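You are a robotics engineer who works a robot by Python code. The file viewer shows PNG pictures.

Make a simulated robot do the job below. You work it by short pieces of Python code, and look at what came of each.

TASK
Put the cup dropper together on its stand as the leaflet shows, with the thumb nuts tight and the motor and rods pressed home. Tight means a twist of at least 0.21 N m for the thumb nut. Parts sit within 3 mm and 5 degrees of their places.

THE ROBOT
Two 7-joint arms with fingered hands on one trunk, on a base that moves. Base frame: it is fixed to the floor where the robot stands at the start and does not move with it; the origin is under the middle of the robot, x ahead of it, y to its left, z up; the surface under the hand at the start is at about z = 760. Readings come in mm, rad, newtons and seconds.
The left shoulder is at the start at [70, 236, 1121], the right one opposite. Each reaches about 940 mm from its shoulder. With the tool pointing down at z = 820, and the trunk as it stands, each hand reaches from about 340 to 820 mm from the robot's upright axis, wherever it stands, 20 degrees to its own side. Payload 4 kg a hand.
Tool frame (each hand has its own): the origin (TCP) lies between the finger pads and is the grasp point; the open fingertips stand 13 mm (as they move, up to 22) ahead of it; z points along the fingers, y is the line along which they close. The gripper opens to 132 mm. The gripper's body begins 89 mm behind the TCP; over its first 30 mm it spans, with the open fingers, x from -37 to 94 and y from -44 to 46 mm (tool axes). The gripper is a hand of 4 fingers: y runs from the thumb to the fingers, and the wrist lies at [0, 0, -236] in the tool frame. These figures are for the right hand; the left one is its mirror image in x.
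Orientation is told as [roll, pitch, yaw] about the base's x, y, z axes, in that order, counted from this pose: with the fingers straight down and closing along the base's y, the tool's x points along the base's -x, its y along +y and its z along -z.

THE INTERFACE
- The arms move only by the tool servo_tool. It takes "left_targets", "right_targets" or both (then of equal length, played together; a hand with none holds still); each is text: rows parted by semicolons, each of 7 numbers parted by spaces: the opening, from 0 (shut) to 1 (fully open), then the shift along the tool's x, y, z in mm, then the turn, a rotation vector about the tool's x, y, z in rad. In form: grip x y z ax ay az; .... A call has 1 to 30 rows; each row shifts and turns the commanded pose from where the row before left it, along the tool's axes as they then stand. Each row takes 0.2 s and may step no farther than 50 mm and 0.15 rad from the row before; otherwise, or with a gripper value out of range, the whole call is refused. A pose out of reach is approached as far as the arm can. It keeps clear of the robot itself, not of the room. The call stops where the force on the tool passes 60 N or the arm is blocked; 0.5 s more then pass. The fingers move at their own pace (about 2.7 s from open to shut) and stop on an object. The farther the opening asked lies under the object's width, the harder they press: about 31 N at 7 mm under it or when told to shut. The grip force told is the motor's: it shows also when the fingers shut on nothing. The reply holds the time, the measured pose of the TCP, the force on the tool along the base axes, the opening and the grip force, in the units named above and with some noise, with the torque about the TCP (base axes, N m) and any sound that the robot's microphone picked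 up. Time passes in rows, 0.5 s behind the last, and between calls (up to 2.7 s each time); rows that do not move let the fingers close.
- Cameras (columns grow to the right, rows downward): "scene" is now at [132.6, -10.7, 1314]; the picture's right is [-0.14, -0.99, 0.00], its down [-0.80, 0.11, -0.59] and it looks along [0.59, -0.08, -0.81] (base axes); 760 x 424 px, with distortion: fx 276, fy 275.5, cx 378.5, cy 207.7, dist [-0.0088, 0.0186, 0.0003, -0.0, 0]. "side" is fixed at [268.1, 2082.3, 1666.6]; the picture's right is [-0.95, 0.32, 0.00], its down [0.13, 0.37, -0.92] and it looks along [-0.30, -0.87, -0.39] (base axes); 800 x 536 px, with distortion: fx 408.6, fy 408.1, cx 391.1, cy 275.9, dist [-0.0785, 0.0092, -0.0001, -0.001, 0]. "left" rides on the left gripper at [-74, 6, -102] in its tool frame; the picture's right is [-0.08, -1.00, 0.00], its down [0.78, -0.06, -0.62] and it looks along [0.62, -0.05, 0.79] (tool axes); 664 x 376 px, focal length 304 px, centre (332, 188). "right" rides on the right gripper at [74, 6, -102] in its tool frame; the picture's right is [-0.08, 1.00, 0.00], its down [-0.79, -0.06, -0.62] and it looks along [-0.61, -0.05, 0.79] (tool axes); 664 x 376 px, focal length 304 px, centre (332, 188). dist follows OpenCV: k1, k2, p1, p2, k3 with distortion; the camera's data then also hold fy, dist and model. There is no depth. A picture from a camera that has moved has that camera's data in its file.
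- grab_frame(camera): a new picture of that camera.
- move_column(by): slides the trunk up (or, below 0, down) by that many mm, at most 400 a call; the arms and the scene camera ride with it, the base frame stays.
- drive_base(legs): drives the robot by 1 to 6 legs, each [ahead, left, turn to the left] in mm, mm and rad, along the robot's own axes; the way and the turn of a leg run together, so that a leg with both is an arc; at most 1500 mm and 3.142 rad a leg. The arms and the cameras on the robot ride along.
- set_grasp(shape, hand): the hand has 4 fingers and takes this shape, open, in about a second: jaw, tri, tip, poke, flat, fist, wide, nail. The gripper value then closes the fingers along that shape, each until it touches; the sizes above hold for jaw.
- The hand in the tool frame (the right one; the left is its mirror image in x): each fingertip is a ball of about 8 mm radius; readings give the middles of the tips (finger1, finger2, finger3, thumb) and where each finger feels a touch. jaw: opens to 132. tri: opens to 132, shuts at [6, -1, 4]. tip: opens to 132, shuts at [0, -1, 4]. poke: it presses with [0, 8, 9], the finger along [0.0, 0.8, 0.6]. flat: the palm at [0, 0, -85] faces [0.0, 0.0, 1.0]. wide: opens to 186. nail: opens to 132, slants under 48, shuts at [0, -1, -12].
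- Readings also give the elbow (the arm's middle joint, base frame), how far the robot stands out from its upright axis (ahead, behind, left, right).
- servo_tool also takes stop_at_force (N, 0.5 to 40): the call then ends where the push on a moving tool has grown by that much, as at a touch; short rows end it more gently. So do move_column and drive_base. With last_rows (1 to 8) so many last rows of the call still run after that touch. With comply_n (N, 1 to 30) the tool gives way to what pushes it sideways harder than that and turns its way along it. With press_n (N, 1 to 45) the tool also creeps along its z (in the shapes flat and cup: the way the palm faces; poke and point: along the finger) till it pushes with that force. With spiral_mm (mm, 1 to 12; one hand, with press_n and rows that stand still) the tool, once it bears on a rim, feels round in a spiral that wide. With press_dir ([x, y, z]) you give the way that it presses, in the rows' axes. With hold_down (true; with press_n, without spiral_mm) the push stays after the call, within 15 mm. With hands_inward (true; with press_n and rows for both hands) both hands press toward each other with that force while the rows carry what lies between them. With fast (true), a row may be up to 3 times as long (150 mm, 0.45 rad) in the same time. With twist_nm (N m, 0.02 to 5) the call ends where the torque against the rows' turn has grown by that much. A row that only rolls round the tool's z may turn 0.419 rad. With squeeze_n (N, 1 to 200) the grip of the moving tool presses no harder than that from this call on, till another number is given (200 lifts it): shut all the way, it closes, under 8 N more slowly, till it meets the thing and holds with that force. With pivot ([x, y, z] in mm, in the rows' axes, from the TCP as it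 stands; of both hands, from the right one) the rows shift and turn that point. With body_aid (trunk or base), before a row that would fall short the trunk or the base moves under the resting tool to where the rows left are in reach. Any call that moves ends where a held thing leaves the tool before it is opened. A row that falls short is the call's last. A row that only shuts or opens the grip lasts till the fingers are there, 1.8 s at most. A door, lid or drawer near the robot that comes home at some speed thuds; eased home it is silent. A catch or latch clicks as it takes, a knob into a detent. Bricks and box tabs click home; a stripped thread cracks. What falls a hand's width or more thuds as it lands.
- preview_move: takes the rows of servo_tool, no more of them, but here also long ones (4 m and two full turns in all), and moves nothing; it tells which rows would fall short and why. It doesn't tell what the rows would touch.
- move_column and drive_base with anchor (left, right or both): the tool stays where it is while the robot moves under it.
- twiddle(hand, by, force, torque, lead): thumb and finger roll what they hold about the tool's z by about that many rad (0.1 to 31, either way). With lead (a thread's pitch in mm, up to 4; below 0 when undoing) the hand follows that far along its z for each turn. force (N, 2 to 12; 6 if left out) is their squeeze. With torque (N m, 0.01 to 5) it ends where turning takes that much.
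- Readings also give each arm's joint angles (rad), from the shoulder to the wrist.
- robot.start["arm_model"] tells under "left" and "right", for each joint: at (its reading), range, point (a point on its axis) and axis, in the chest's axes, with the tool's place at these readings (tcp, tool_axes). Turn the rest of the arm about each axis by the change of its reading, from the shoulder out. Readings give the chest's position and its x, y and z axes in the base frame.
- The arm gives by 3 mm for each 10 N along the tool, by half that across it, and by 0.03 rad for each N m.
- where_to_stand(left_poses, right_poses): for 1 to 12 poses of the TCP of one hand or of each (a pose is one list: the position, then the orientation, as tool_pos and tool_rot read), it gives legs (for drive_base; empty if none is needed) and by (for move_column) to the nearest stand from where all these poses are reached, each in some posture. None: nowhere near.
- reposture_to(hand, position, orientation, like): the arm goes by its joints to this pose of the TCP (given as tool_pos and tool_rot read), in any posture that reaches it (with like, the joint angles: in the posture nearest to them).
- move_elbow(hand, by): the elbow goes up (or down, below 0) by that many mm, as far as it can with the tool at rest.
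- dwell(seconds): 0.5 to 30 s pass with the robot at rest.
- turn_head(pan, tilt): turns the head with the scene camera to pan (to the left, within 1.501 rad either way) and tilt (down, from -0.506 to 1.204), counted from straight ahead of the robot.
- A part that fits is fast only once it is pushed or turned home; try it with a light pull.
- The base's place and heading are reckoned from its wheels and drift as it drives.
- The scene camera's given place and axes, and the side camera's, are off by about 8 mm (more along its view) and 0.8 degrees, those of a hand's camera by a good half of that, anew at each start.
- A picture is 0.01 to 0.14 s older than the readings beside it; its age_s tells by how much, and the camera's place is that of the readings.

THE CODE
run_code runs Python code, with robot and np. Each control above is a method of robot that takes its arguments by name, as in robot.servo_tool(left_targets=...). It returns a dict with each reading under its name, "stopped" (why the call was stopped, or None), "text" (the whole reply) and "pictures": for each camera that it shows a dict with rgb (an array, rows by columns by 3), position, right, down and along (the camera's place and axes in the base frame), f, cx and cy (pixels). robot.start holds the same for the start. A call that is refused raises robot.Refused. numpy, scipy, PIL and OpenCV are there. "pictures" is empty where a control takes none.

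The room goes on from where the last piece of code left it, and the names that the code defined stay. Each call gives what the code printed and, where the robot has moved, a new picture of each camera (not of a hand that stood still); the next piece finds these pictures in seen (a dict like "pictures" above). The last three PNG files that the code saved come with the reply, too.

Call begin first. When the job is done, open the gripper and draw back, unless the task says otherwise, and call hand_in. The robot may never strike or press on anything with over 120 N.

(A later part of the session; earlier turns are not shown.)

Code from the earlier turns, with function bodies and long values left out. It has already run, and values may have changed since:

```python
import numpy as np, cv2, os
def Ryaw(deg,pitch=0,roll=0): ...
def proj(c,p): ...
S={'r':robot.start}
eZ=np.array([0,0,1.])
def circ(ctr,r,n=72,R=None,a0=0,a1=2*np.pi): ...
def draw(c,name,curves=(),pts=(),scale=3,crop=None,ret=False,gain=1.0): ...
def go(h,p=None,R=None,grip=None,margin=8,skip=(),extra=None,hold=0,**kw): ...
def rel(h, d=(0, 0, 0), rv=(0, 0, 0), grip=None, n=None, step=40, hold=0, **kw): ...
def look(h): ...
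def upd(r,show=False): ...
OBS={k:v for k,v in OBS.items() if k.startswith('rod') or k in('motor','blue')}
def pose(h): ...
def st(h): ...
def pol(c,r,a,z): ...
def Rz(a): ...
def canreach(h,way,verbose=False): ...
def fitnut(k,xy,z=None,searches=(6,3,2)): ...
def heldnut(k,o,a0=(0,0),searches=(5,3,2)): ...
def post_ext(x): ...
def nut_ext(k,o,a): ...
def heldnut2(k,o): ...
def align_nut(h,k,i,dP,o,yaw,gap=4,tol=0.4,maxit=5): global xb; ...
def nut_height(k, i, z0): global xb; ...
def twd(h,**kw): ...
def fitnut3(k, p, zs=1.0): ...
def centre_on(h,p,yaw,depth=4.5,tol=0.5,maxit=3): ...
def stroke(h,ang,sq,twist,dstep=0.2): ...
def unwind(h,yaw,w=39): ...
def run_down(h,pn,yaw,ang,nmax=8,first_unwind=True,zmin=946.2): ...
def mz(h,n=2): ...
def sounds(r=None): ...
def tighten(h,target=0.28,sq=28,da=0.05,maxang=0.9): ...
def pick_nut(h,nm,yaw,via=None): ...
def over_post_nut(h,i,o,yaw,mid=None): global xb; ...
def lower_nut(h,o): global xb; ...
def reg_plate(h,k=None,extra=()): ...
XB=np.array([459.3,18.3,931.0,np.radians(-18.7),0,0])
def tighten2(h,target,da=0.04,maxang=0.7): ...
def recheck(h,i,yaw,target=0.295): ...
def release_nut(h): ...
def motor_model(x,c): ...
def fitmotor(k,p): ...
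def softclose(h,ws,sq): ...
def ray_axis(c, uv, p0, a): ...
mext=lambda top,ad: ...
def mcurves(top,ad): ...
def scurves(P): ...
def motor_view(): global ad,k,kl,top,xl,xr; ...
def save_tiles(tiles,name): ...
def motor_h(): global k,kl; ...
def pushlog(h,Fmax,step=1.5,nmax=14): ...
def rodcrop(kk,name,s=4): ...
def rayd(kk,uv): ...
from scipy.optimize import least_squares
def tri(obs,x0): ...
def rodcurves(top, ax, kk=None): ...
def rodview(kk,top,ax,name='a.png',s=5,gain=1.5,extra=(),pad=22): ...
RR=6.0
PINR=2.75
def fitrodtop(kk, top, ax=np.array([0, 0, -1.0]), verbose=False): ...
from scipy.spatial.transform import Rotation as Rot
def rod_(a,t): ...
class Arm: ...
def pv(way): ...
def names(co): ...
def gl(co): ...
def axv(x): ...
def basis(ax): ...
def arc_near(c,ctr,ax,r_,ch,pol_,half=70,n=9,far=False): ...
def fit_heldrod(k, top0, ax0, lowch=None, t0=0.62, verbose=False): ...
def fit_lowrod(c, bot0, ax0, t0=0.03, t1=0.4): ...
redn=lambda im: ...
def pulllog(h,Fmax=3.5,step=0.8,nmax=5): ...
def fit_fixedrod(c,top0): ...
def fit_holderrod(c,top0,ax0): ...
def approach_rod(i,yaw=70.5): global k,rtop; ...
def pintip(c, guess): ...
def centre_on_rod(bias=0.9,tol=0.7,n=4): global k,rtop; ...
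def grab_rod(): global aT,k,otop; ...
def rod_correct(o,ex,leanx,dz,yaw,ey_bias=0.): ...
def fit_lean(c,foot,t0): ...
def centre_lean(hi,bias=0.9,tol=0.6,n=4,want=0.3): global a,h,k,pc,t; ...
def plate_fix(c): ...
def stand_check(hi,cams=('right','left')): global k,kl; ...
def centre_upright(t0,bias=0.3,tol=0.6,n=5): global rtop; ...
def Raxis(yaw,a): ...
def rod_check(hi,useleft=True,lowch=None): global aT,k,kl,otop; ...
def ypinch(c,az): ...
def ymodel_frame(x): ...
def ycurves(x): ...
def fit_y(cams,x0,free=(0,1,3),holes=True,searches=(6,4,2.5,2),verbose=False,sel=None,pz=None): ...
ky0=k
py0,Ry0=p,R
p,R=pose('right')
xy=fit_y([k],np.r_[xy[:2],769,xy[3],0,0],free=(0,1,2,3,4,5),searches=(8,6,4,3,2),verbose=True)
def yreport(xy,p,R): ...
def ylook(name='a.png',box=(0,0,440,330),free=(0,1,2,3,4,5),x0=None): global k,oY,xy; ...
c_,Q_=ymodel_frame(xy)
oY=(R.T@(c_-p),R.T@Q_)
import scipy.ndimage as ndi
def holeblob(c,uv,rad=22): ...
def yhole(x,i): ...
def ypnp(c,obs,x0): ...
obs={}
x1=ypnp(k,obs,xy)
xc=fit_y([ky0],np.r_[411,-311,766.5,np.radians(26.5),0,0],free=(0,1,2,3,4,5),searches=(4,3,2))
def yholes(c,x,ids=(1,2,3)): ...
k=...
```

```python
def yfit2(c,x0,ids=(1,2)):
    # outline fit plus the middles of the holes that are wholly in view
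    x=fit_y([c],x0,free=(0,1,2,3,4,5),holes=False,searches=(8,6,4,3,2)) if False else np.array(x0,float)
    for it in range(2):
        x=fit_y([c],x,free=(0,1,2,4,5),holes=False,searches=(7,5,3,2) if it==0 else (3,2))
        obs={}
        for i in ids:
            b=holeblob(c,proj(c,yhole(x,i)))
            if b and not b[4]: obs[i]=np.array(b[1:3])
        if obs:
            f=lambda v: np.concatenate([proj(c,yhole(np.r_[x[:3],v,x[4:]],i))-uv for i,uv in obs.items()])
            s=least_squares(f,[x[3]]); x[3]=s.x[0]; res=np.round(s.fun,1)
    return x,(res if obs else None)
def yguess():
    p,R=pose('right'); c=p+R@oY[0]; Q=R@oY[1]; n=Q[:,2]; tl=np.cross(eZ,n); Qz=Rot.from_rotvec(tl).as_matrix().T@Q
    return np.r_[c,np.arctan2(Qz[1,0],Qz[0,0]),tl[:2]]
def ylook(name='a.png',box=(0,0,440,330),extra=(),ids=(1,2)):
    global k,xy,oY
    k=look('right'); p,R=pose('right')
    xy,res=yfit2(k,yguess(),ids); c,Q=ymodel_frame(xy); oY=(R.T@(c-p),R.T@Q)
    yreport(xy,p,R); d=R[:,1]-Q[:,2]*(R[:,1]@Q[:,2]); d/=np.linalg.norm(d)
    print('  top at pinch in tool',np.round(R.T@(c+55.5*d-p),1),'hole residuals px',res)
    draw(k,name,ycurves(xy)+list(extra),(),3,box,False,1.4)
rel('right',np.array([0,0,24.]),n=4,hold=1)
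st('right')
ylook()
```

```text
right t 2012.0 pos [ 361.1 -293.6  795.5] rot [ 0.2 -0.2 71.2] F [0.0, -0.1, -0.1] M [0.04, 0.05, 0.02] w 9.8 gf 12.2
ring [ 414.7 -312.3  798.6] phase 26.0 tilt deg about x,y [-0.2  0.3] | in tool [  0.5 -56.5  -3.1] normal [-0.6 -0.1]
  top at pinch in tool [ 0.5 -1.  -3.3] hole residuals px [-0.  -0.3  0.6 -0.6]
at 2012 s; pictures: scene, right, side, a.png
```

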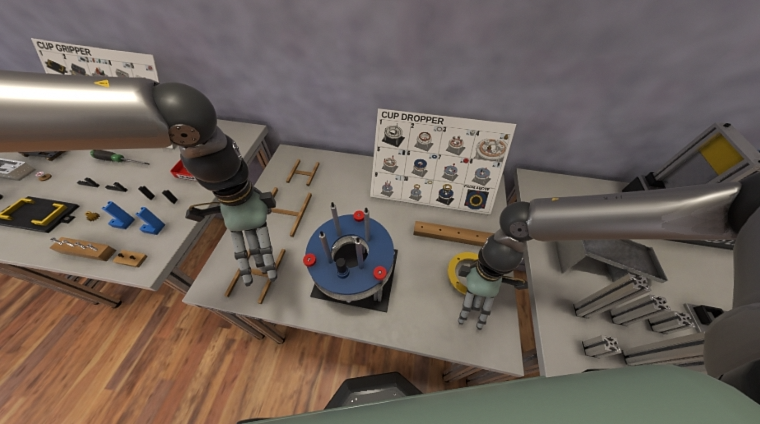

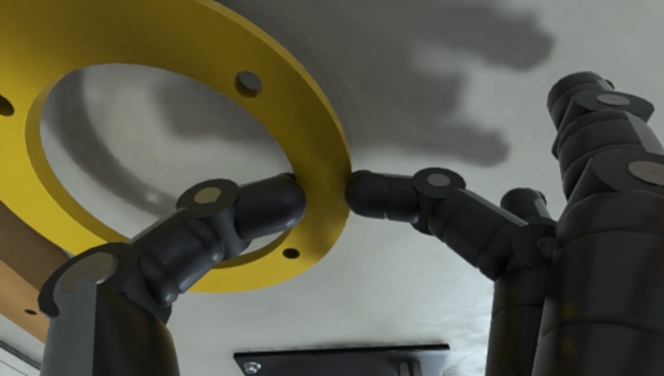

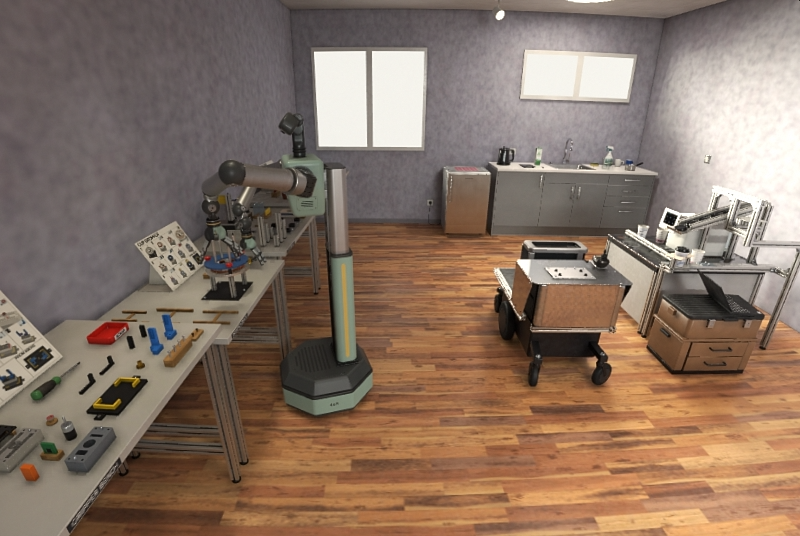

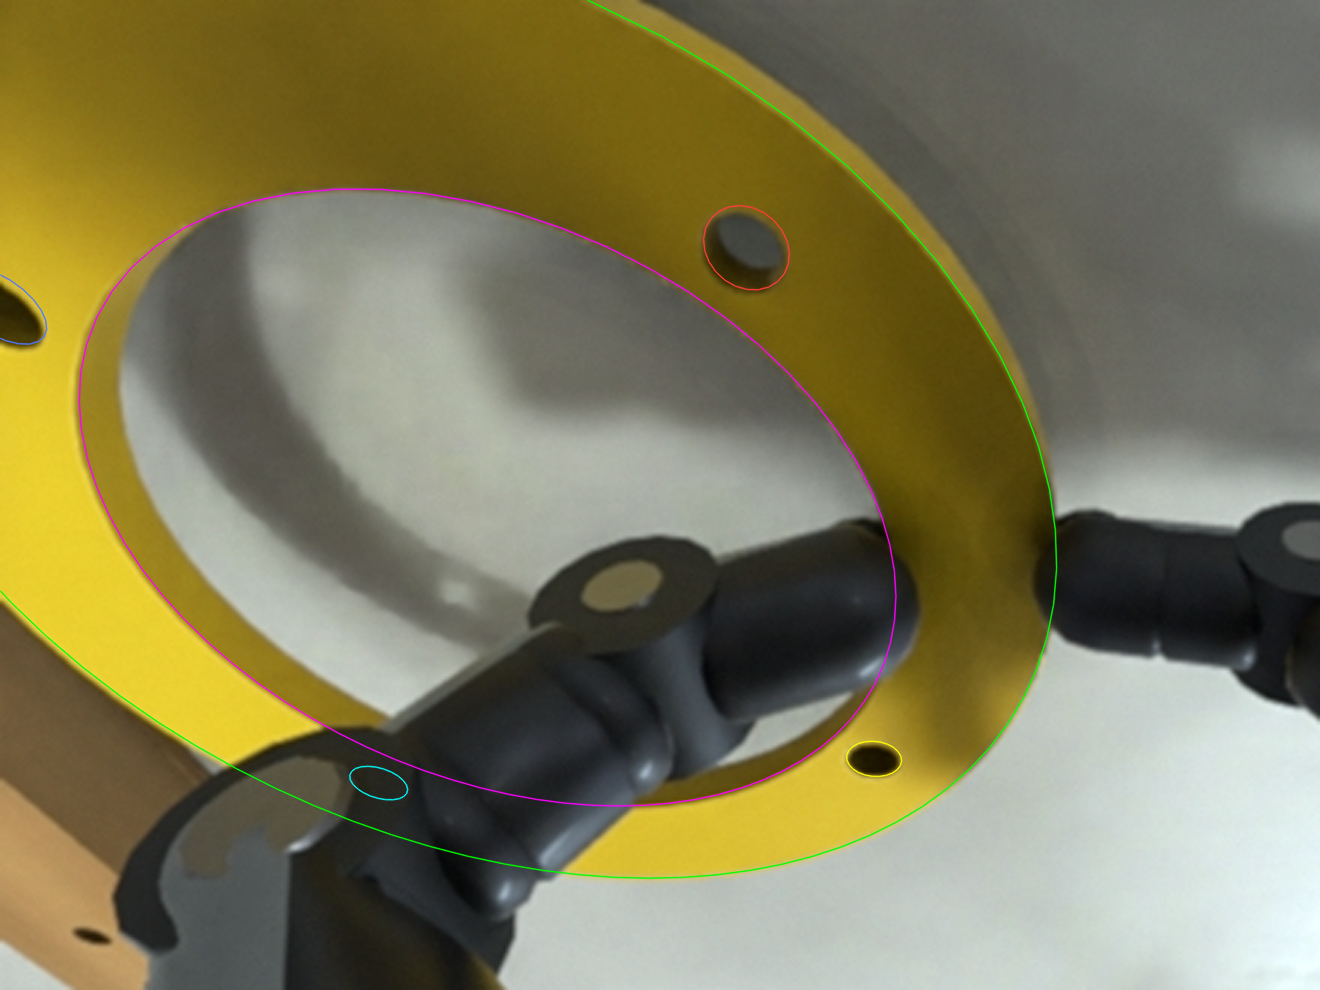

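```python
OBS.pop('yellow',None)
print(canreach('left',[(np.array([480,215,1110.]),Ryaw(84))]))
go('left',np.array([480,215,1110.]),Ryaw(84))
Rn=Ryaw(71.3)
SC=np.array([458.6,18.0,0])
fin=SC+np.array([0,0,1095.])-Rn@oY[0]; print(fin)
w1=np.array([375,-280,fin[2]+5])
print(canreach('right',[(w1,Rn),(fin,Rn),(fin-eZ*45,Rn)]))
go('right',w1,Rn,step=14)
st('right'); ylook()
```

```text
OK
[ 405.21   36.64 1091.88]
OK
right t 2019.2 pos [ 373.7 -280.1 1098.4] rot [ 0.1  0.1 71.7] F [0.2, -0.8, -0.4] M [0.01, 0.06, 0.0] w 9.8 gf 11.8
ring [ 427.1 -298.3 1100.6] phase 26.7 tilt deg about x,y [-0.3  1.3] | in tool [  0.6 -56.6  -2.3] normal [-0.5 -1. ]
  top at pinch in tool [ 0.6 -1.1 -3.4] hole residuals px [ 0.7  0.8  0.6 -0.8]
at 2020 s; pictures: scene, right, left, side, a.png
```

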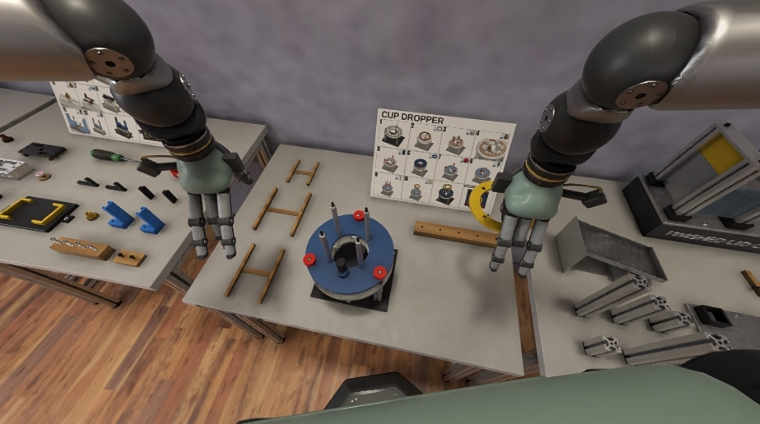

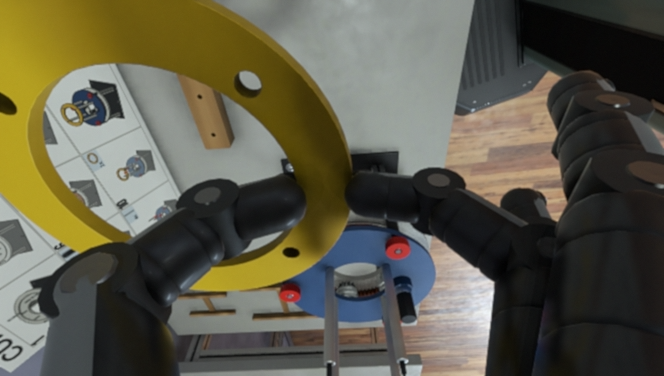

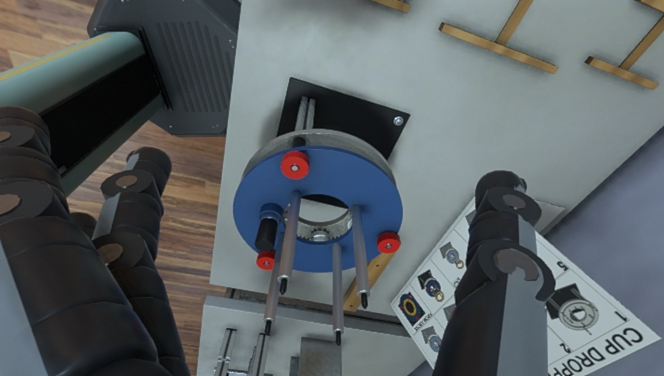

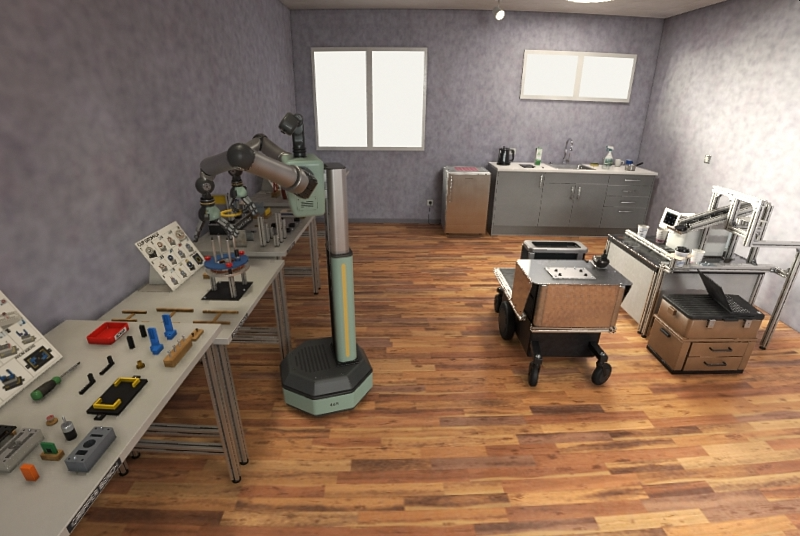

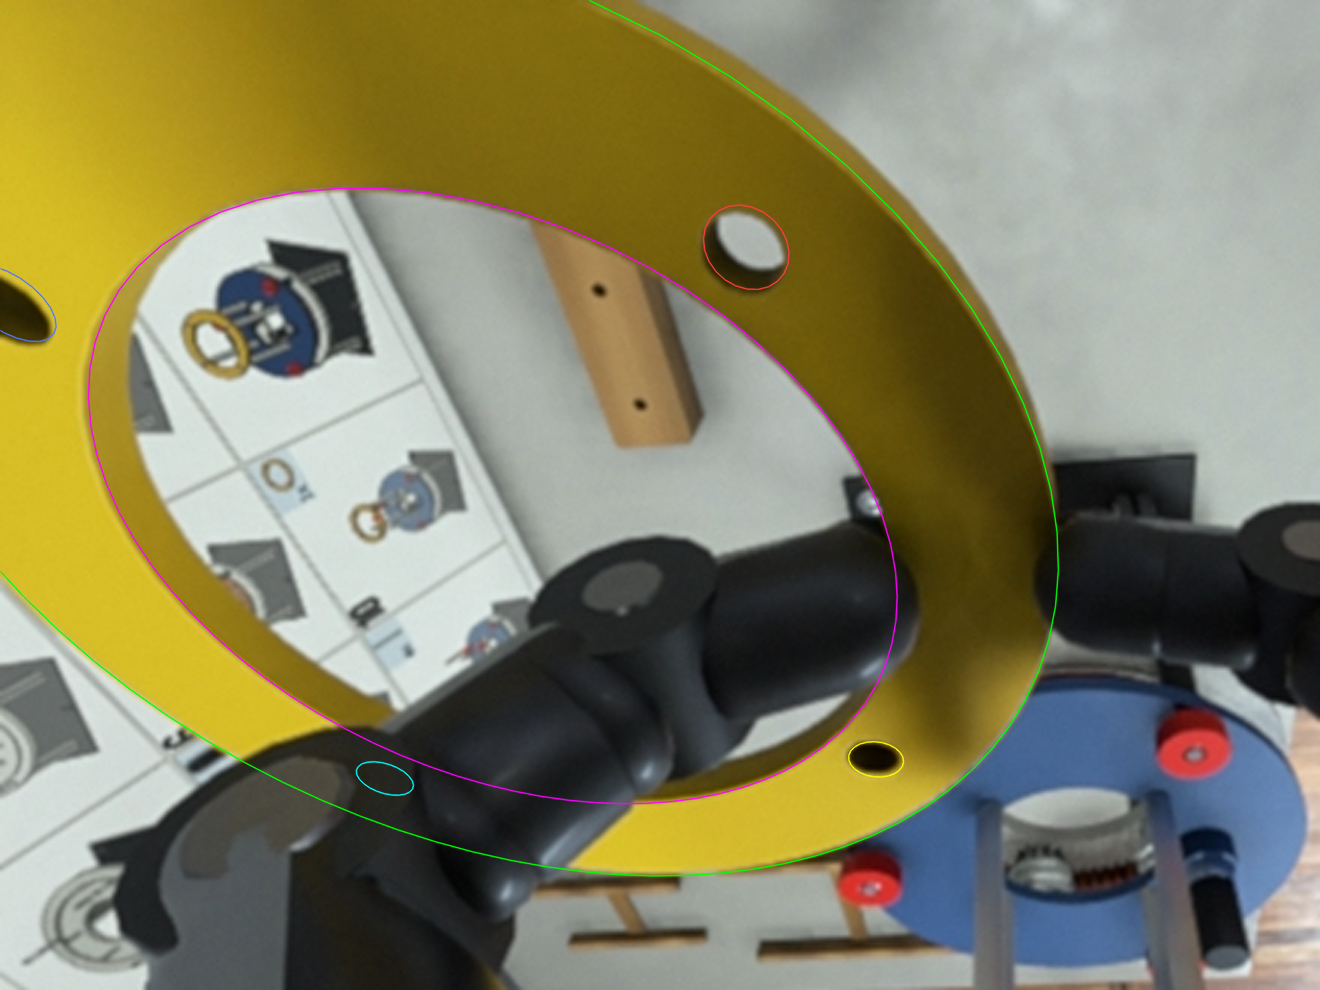

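```python
Rn=Ryaw(71.3)
pm=fin+20*Rn[:,0]+20*Rn[:,1]
go('right',pm+eZ*3,Rn,step=14,hold=2)
st('right')
def pincs(c,sc,ang,zt,ids=range(4)):
    cs=[]
    for i in ids:
        t=pol(sc,53,ang+np.radians(45+90*i),zt)
        cs+=[circ(t,RR,36),circ(t+eZ*11.5,PINR,20),np.array([t+eZ*11.5,t+eZ*15])]
    return cs
ylook(extra=pincs(k,SC,XB[3],1050.3))
kl=look('left')
uv=proj(kl,SC+eZ*1070); bx=(int(uv[0])-110,int(uv[1])-130,int(uv[0])+110,min(376,int(uv[1])+70))
draw(kl,'b.png',pincs(kl,SC,XB[3],1050.3)+ycurves(xy),(),5,bx,False,1.3)
```

```text
right t 2025.3 pos [ 382.    23.6 1092.7] rot [ 0.1  0.2 71.2] F [-0.5, -0.2, -0.7] M [0.04, 0.0, 0.0] w 9.8 gf 12.4
ring [ 435.7    5.8 1094.9] phase 26.1 tilt deg about x,y [-0.1  0.7] | in tool [ -0.2 -56.5  -2.2] normal [-0.2 -0.7]
  top at pinch in tool [-0.2 -1.  -2.8] hole residuals px [ 0.2 -0.3]
at 2026 s; pictures: scene, right, side, a.png, b.png
```

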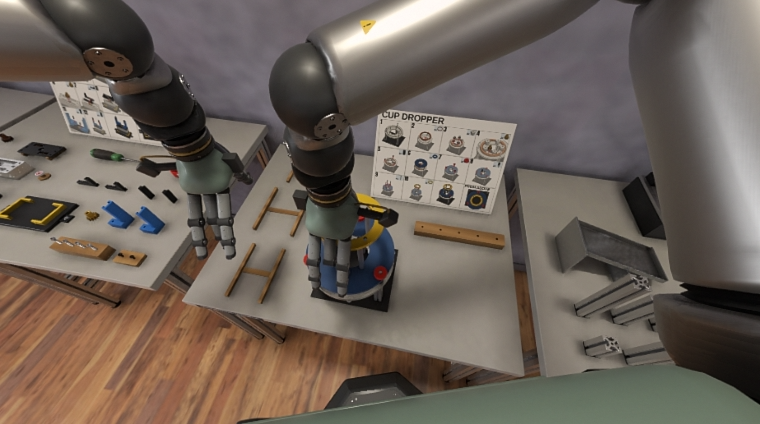

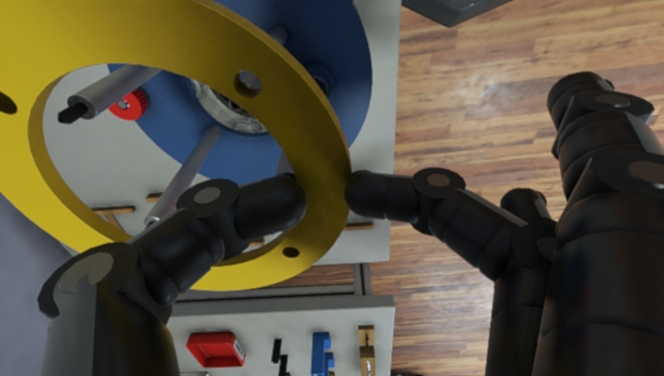

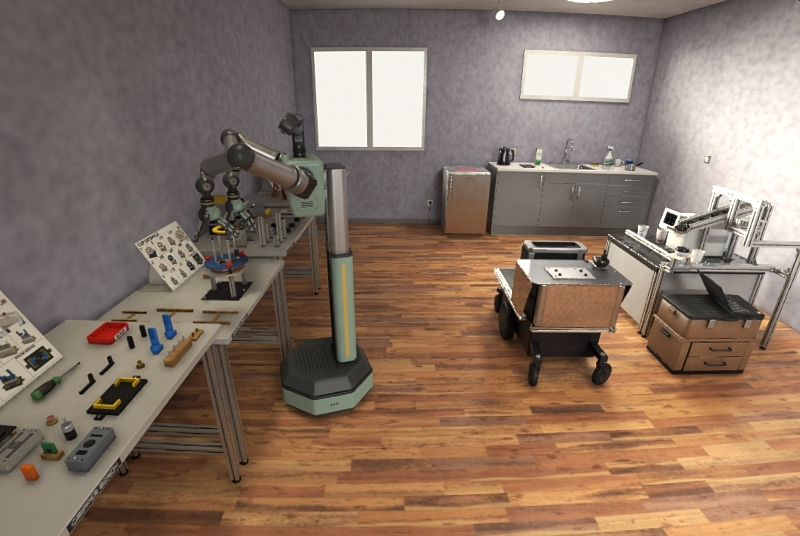

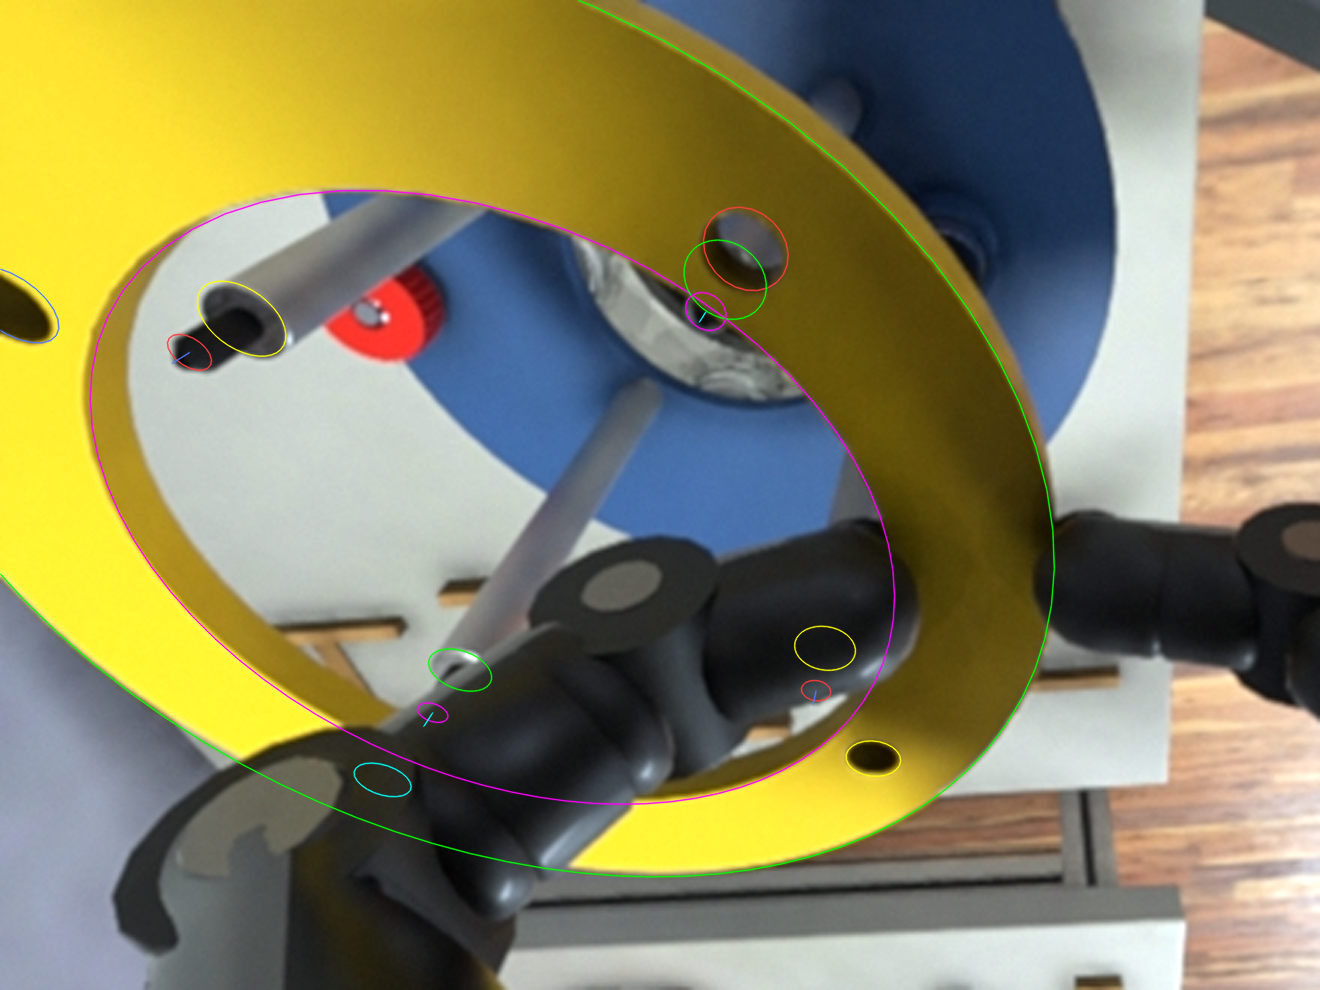

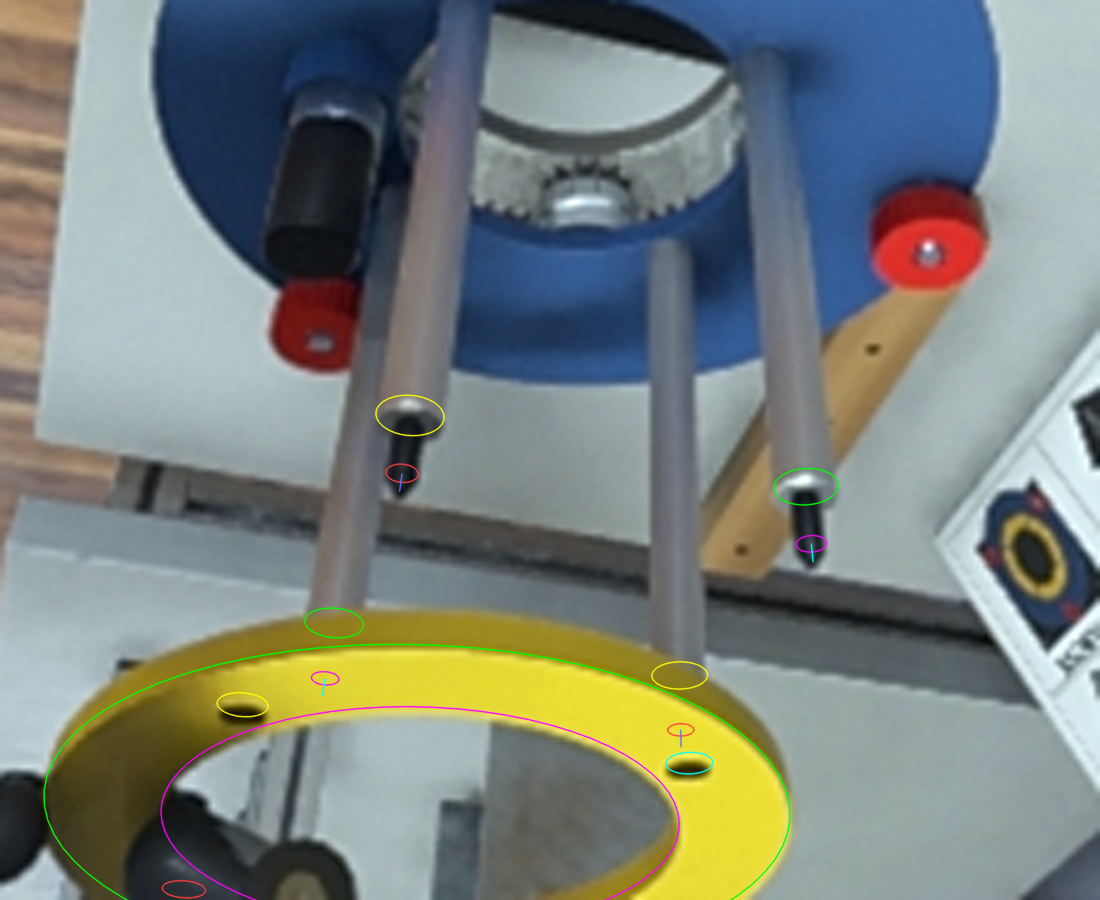

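```python
def ymove(ctr,phase,n=4,**kw):
    p,R=pose('right')
    Qw=Rot.from_rotvec([0,0,np.radians(phase)]).as_matrix(); Rn=Qw@oY[1].T
    pn=np.array(ctr)-Rn@oY[0]
    rv=Rot.from_matrix(Rn@R.T).as_rotvec(); print('move',np.round(pn-p,1),np.round(np.degrees(rv),2))
    return rel('right',pn-p,rv,n=n,hold=2,**kw)
def yboth():
    global kl
    ylook(box=(0,0,400,310),extra=pincs(k,SC,XB[3],1050.3))
    kl=look('left')
    uv=proj(kl,SC+eZ*1065); bx=(int(uv[0])-95,int(uv[1])-70,int(uv[0])+95,min(376,int(uv[1])+50))
    save_tiles([draw(kl,None,(),(),4,bx,True,1.3),draw(kl,None,pincs(kl,SC,XB[3],1050.3)+ycurves(xy),(),4,bx,True,1.3)],'b.png')
SC=np.array([458.5,18.2,0])
ymove(SC+eZ*1086,26.3,n=4)
ymove(SC+eZ*1075,26.3,n=4,stop_at_force=2)
st('right'); yboth()
```

```text
move [22.8 12.3 -9.6] [ 0.12 -0.67  0.16]
move [  1.1  -0.8 -12.1] [-0.22 -0.07  0.16]
right t 2029.1 pos [ 404.9   35.6 1072.6] rot [-0.5 -0.3 71.2] F [0.5, 0.3, -0.3] M [0.01, 0.02, 0.0] w 9.8 gf 12.0
ring [ 460.    17.2 1075.3] phase 26.4 tilt deg about x,y [ 0.2 -0.1] | in tool [  0.  -57.   -1.4] normal [-0.1 -0.4]
  top at pinch in tool [-0.  -1.5 -1.8] hole residuals px [ 0.3  1.   0.1 -0.4]
at 2030 s; pictures: scene, right, side, a.png, b.png
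```

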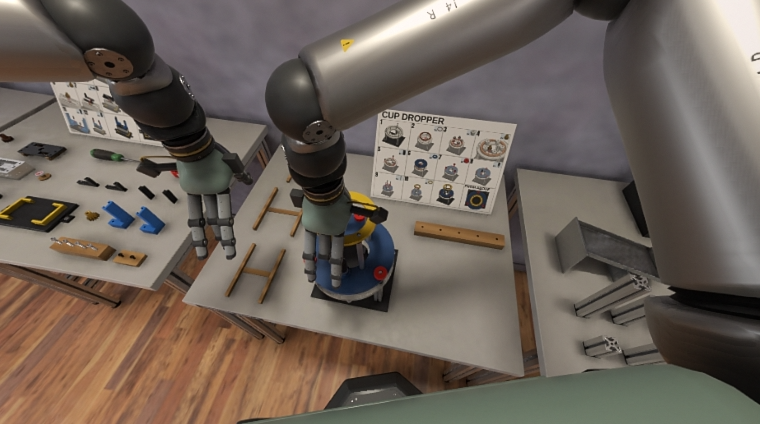

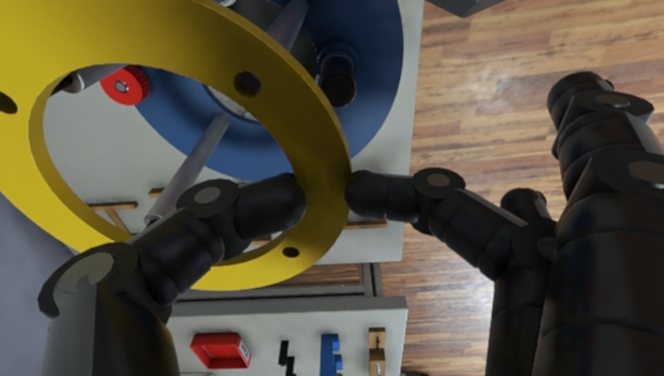

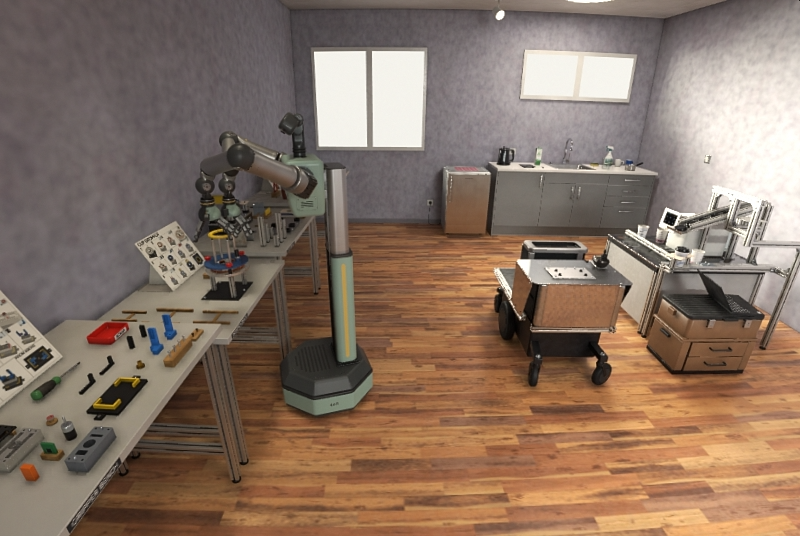

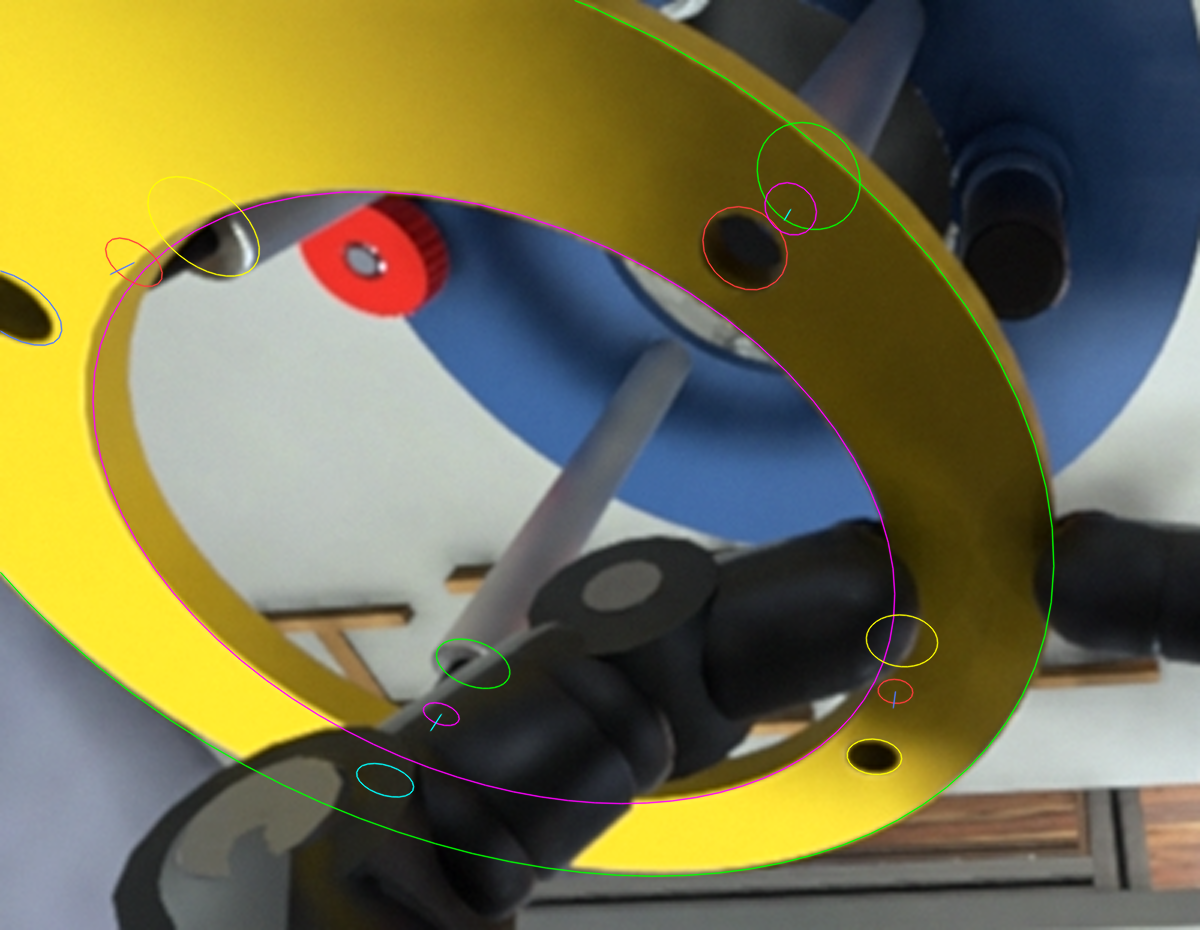

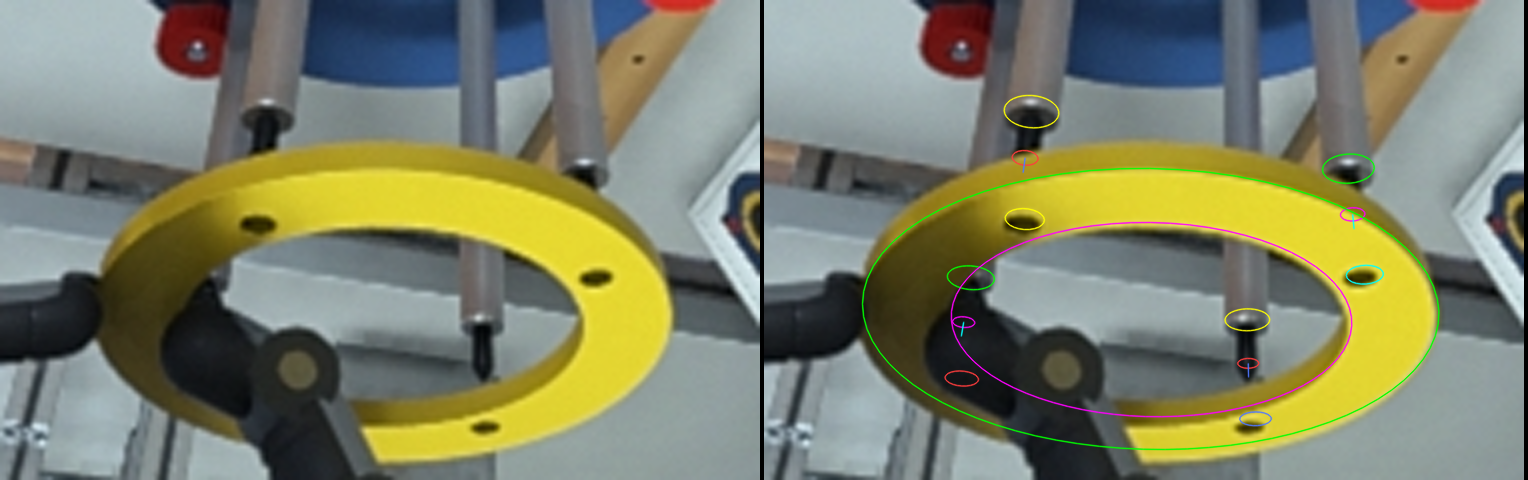

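```python
rel('right',np.array([-1.1,0.8,-3.]),n=3,stop_at_force=1.8)
st('right')
r=rel('right',np.array([0,0,-6.]),n=6,stop_at_force=1.8,hold=1)
st('right'); yboth()
```

```text
right t 2031.1 pos [ 404.7   37.1 1071.9] rot [-0.5 -0.3 71.2] F [0.4, -0.8, -0.4] M [0.04, 0.07, 0.04] w 9.8 gf 11.6
right t 2032.8 pos [ 404.4   36.9 1064.2] rot [-0.5 -0.3 71.2] F [-0.2, -0.3, 0.1] M [0.0, 0.03, -0.01] w 9.6 gf 12.1
ring [ 458.9   18.4 1065.4] phase 26.4 tilt deg about x,y [0.1 0.4] | in tool [ -0.2 -57.7  -0.7] normal [-0.3 -0.9]
  top at pinch in tool [-0.2 -2.2 -1.6] hole residuals px [ 0.6  0.5  1.  -1.2]
at 2034 s; pictures: scene, right, side, a.png, b.png
```

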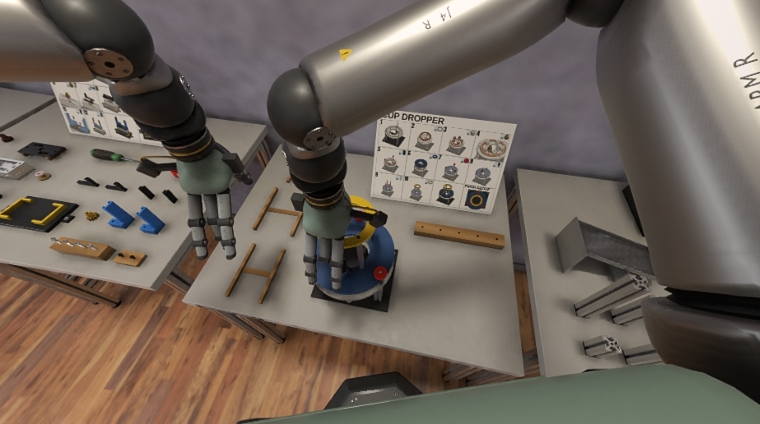

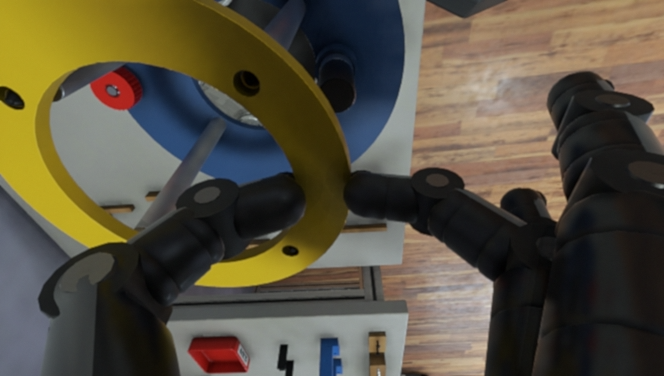

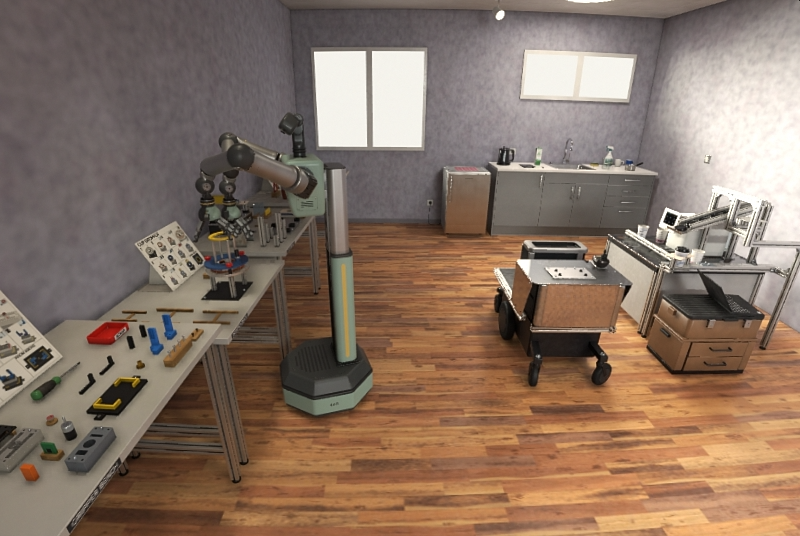

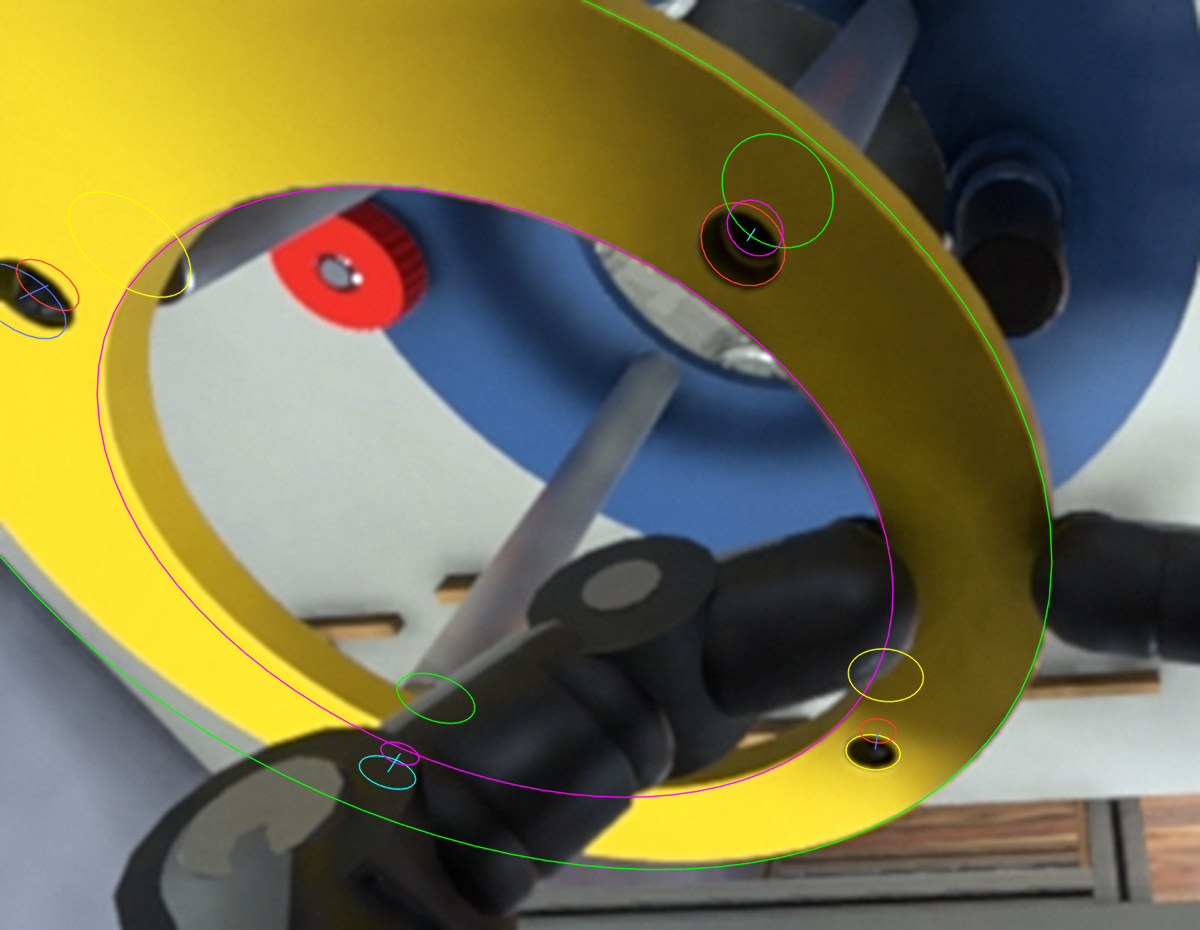

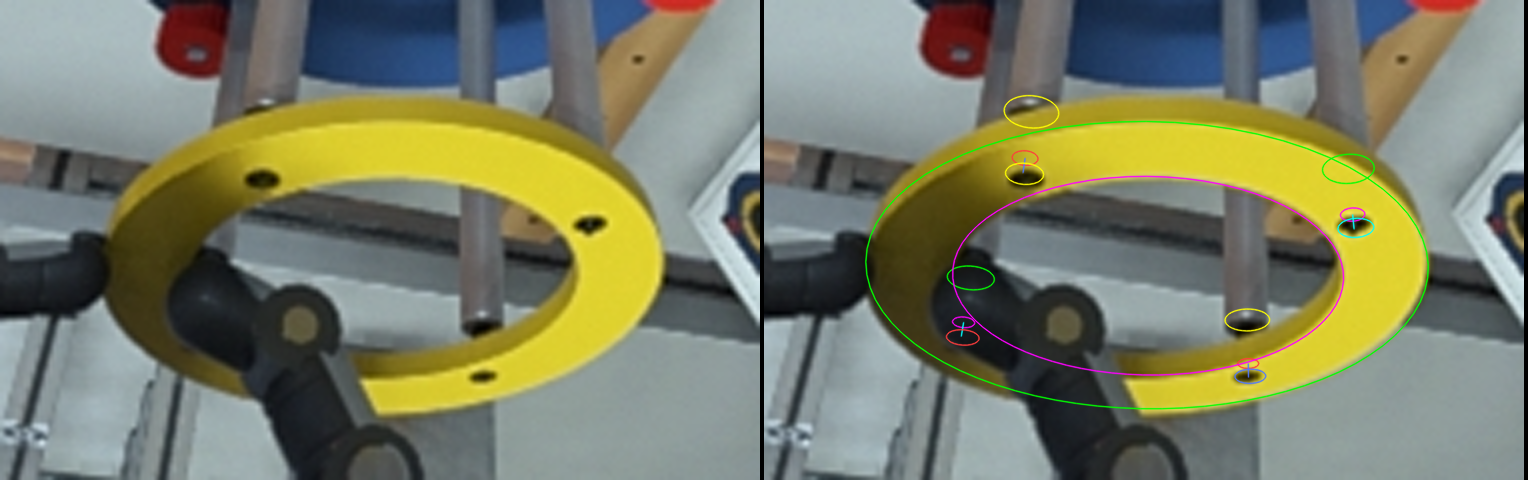

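```python
r=rel('right',np.array([0,0,-12.]),n=10,stop_at_force=2.0)
st('right'); print(S['r'].get('right_touch'))
k=look('right'); kl=look('left')
uv=proj(kl,SC+eZ*1060); bx=(int(uv[0])-95,int(uv[1])-60,int(uv[0])+95,min(376,int(uv[1])+50))
xs=np.r_[SC[:2],1055.3+1,np.radians(26.3),0,0]
save_tiles([draw(kl,None,(),(),4,bx,True,1.3),draw(kl,None,ycurves(xs),(),4,bx,True,1.3)],'b.png')
draw(k,'a.png',ycurves(xs),(),3,(0,0,400,310),False,1.4)
```

```text
STOPPED: stopped in row 9 (right hand): the force on the tool changed by as much as was asked; the commanded pose now l
  > heard: pop, pop, pop
right t 2036.2 pos [ 404.4   36.8 1054.8] rot [-0.6 -0.5 71.2] F [0.2, 0.1, 0.9] M [0.01, 0.0, -0.01] w 9.6 gf 11.8
[None, [1.4, 7.8, -3.2], None, [1.8, -10.4, -2.9]]
at 2037 s; pictures: scene, right, side, b.png, a.png
```

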